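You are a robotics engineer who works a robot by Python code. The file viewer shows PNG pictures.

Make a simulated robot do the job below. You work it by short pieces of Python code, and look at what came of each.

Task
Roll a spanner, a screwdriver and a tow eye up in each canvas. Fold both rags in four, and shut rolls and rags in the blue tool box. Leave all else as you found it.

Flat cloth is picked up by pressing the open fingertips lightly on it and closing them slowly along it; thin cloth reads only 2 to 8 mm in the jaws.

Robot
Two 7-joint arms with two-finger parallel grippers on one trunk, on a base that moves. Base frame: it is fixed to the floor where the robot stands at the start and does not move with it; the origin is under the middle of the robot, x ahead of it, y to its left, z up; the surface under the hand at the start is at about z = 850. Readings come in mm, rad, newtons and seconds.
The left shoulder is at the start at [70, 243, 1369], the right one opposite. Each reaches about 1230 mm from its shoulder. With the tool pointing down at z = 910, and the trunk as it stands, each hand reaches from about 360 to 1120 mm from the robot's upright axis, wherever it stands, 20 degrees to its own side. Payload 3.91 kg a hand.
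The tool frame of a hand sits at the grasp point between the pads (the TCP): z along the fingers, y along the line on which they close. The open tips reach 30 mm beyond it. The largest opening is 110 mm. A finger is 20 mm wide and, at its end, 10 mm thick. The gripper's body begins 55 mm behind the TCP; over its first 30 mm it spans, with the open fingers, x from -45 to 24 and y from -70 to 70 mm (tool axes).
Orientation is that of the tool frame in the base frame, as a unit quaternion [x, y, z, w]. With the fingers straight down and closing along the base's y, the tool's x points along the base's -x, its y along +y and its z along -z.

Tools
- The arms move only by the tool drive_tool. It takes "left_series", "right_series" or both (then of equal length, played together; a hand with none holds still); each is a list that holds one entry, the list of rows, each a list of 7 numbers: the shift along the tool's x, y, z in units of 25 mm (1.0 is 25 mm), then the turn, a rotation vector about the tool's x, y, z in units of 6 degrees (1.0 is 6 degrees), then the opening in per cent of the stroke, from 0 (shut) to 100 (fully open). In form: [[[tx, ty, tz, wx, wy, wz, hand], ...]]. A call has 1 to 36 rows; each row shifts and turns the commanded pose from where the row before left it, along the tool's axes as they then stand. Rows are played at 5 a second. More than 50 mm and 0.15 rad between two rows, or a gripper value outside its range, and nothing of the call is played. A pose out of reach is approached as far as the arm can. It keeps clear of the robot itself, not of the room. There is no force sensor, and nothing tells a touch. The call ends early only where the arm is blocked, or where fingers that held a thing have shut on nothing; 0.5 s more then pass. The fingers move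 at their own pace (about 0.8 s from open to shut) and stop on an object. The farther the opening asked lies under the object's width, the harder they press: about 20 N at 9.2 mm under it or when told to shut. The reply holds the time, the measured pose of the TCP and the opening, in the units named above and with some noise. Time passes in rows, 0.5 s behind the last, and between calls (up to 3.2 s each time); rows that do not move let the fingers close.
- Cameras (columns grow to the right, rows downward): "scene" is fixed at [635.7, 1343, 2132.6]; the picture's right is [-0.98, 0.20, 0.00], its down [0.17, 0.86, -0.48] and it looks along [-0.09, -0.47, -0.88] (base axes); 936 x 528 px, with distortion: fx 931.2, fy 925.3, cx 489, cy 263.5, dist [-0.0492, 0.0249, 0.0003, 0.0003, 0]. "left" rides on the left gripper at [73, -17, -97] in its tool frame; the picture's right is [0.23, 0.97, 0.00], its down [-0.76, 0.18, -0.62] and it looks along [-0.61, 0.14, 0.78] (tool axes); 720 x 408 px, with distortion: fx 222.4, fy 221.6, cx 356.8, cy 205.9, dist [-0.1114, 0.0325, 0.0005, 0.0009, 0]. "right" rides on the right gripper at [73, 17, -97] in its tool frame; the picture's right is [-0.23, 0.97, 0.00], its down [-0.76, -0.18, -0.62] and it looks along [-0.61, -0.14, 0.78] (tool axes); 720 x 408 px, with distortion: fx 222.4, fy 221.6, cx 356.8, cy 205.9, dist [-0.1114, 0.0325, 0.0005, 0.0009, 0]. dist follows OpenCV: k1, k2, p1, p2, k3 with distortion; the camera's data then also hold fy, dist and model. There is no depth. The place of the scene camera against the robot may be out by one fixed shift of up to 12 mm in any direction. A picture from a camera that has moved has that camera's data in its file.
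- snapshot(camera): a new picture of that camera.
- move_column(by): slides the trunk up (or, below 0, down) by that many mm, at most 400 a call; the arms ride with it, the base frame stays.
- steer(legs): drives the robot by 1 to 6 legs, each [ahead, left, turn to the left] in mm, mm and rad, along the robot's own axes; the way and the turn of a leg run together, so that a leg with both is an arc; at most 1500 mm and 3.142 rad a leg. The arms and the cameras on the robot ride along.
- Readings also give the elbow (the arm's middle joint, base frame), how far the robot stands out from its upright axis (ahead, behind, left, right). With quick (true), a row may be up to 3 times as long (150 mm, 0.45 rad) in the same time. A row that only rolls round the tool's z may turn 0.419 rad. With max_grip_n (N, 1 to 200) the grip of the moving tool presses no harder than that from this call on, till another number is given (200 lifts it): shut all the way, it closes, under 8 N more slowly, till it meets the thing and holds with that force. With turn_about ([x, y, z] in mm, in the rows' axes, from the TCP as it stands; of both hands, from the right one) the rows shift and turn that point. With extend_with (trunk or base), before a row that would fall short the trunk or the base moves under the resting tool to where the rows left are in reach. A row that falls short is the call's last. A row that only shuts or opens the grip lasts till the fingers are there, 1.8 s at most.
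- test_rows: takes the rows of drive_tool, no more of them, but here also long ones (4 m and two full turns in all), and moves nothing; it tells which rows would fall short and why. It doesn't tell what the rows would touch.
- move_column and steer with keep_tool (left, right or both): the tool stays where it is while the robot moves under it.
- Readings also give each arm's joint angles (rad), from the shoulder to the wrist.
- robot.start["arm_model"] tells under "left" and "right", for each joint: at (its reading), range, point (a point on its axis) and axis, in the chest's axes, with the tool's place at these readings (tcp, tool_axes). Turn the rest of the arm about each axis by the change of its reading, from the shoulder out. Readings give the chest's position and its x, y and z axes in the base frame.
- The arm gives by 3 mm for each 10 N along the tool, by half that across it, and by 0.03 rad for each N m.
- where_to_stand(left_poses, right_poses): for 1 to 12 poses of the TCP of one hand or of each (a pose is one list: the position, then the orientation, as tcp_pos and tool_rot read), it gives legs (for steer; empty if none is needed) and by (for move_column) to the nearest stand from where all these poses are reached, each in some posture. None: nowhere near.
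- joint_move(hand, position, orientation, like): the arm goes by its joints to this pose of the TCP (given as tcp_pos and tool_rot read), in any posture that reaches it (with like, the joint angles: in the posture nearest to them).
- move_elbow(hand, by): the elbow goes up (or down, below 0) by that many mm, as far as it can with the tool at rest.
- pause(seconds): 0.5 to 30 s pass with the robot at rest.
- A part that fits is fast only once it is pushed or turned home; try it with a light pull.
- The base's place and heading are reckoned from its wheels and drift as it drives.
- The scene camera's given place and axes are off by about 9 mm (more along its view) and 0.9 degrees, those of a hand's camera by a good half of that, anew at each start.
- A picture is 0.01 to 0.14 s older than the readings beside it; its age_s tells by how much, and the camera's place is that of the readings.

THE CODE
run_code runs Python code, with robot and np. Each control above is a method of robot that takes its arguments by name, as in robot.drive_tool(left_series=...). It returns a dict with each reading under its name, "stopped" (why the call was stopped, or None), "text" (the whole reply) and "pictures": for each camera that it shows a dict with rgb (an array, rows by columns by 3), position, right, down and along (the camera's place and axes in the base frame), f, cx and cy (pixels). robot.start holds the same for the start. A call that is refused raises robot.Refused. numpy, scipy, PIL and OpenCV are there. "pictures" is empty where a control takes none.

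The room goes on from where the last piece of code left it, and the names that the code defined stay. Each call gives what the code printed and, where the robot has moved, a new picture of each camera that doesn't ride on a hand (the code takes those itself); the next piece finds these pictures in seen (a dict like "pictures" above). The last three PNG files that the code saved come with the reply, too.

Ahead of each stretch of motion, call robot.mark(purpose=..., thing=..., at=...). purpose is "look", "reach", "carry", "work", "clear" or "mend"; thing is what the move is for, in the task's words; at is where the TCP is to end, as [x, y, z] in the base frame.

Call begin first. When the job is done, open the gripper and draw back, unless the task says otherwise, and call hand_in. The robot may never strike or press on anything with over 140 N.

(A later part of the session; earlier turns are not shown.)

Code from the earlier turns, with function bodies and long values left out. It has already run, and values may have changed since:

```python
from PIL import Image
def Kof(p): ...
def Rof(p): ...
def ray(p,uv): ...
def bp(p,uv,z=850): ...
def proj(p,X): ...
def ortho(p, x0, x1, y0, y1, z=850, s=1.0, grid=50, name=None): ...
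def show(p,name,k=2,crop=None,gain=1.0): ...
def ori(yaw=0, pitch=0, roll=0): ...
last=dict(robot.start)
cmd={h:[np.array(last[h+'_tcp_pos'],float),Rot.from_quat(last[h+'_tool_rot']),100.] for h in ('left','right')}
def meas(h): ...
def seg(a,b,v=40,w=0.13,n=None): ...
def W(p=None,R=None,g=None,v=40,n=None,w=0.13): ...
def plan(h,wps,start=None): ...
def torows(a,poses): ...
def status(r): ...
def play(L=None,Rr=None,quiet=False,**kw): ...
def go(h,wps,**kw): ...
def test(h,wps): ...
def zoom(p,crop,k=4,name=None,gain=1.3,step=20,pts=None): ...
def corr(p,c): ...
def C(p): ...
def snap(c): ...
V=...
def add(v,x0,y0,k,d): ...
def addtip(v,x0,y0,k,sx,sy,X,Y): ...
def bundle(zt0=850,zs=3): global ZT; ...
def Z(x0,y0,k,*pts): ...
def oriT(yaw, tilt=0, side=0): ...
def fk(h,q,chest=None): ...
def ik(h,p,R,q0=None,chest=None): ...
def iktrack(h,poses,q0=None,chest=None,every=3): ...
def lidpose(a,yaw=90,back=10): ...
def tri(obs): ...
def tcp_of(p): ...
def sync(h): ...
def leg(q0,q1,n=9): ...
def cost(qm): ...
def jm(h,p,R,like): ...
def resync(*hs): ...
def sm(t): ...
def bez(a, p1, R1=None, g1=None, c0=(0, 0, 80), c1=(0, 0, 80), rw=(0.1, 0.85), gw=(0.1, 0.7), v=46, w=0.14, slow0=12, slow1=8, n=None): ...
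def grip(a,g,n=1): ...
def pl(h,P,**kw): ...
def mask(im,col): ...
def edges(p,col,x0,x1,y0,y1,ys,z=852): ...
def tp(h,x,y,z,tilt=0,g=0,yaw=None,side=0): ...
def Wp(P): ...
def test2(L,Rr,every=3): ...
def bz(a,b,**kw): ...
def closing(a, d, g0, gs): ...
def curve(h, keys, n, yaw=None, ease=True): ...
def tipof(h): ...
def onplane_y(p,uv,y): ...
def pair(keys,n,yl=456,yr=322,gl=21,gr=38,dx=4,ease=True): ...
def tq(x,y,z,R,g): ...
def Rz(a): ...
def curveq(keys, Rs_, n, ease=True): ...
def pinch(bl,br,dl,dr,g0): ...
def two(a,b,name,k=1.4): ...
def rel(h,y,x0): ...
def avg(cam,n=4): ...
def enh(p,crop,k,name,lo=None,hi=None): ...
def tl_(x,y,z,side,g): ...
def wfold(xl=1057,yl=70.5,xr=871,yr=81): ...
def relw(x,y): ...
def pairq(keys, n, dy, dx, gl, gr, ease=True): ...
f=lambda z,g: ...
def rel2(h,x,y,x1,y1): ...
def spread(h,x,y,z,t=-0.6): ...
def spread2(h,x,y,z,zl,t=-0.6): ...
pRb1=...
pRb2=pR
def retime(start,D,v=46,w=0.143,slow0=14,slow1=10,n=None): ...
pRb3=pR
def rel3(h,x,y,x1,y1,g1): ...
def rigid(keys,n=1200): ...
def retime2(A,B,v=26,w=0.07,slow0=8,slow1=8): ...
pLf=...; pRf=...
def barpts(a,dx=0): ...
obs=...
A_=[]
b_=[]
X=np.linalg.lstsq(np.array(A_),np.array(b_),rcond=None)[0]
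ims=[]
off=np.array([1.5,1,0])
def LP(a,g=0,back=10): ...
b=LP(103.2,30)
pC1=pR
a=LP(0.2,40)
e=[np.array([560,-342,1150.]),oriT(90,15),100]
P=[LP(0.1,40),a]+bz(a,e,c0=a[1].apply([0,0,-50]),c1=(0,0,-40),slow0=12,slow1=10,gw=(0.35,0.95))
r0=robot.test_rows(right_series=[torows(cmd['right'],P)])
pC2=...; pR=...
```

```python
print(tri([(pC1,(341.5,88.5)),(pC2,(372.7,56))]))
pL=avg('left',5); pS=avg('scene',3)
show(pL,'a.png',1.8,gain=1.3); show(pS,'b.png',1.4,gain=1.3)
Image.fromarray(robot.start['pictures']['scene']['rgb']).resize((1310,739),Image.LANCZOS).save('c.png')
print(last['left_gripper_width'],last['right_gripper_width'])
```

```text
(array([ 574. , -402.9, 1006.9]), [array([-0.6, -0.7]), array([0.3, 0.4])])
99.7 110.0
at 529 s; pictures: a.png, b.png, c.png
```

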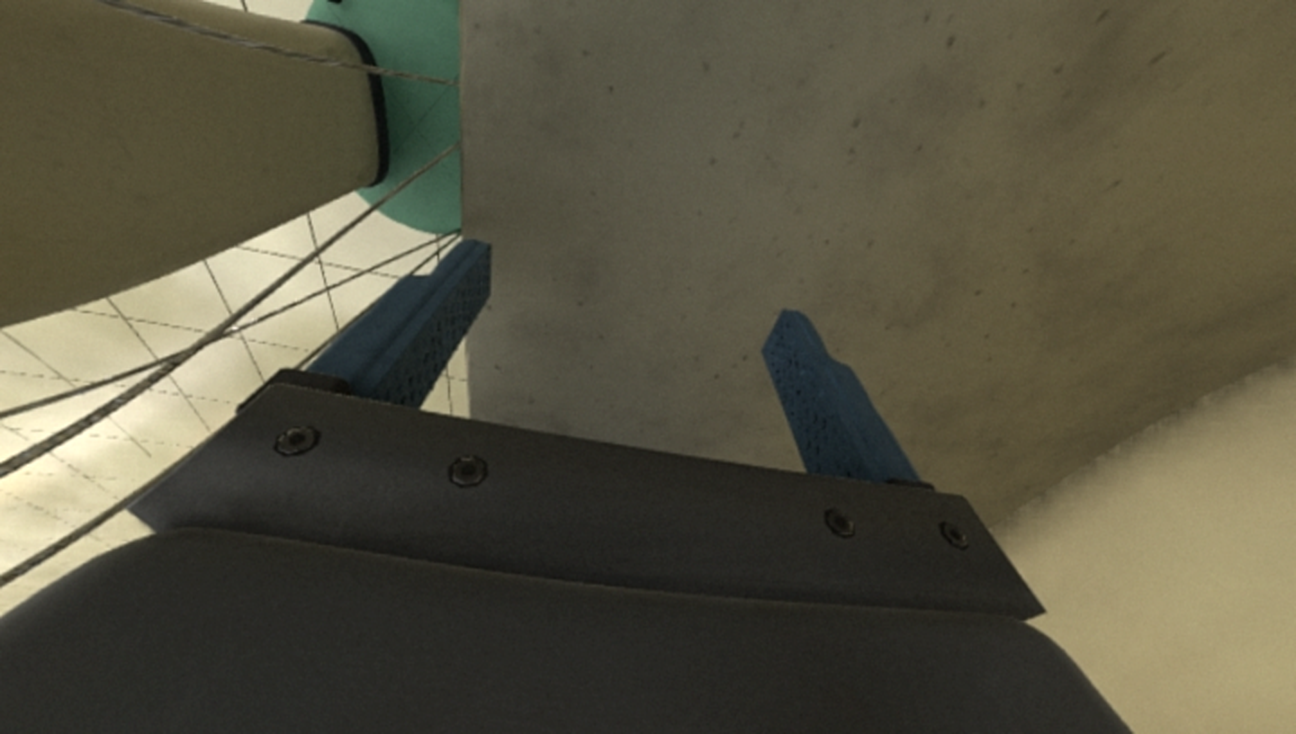

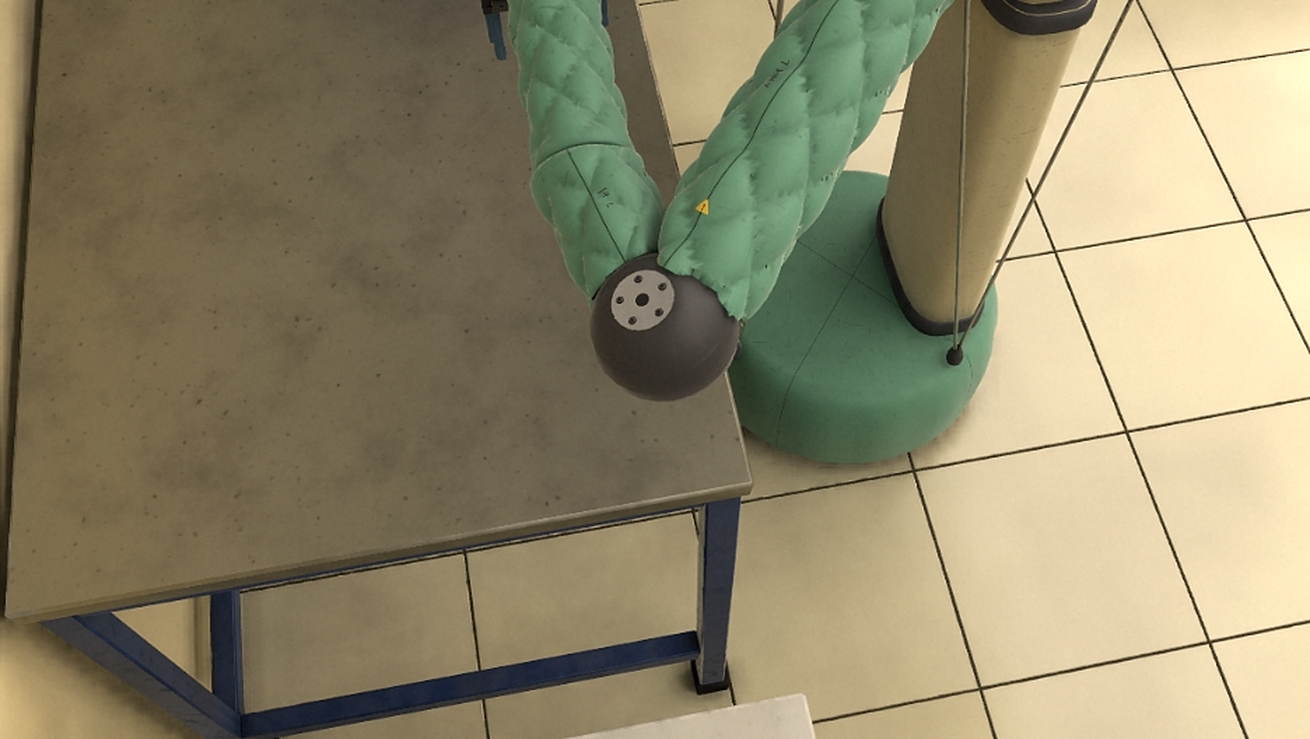

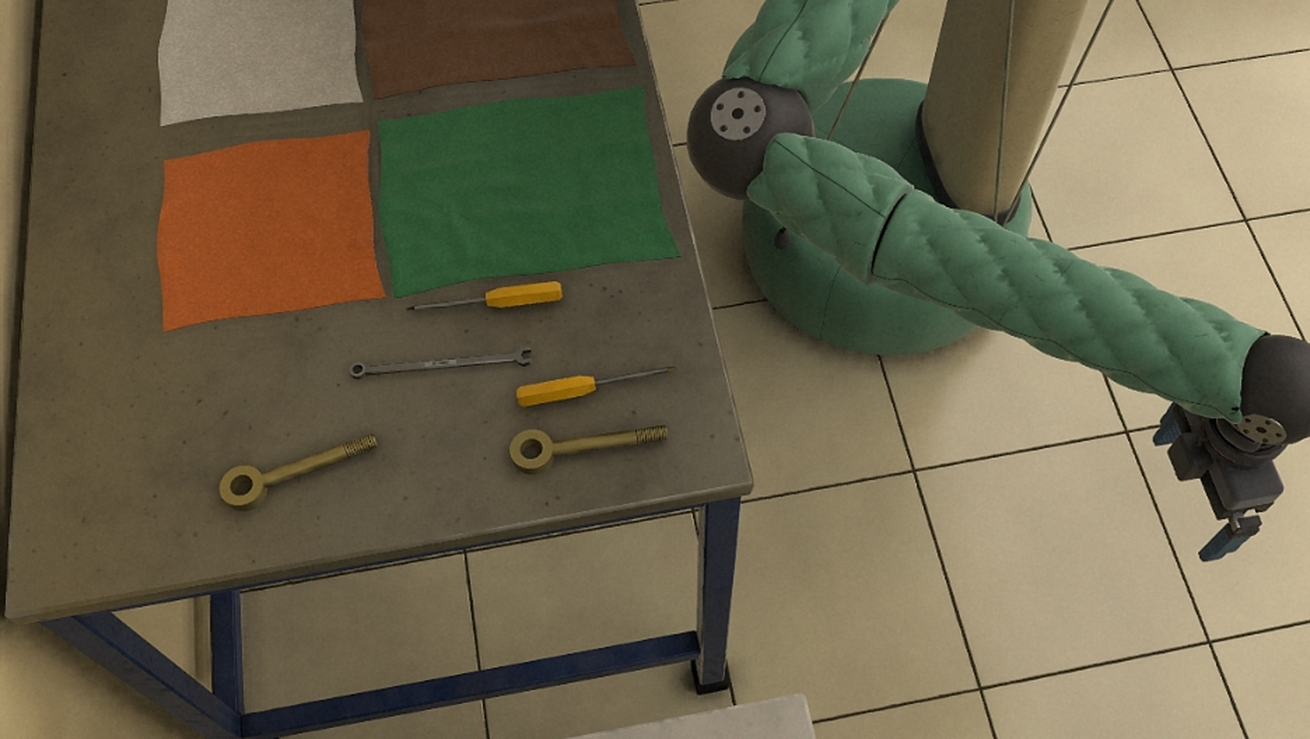

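Request:
hand_in()

```text
Handed in.
```

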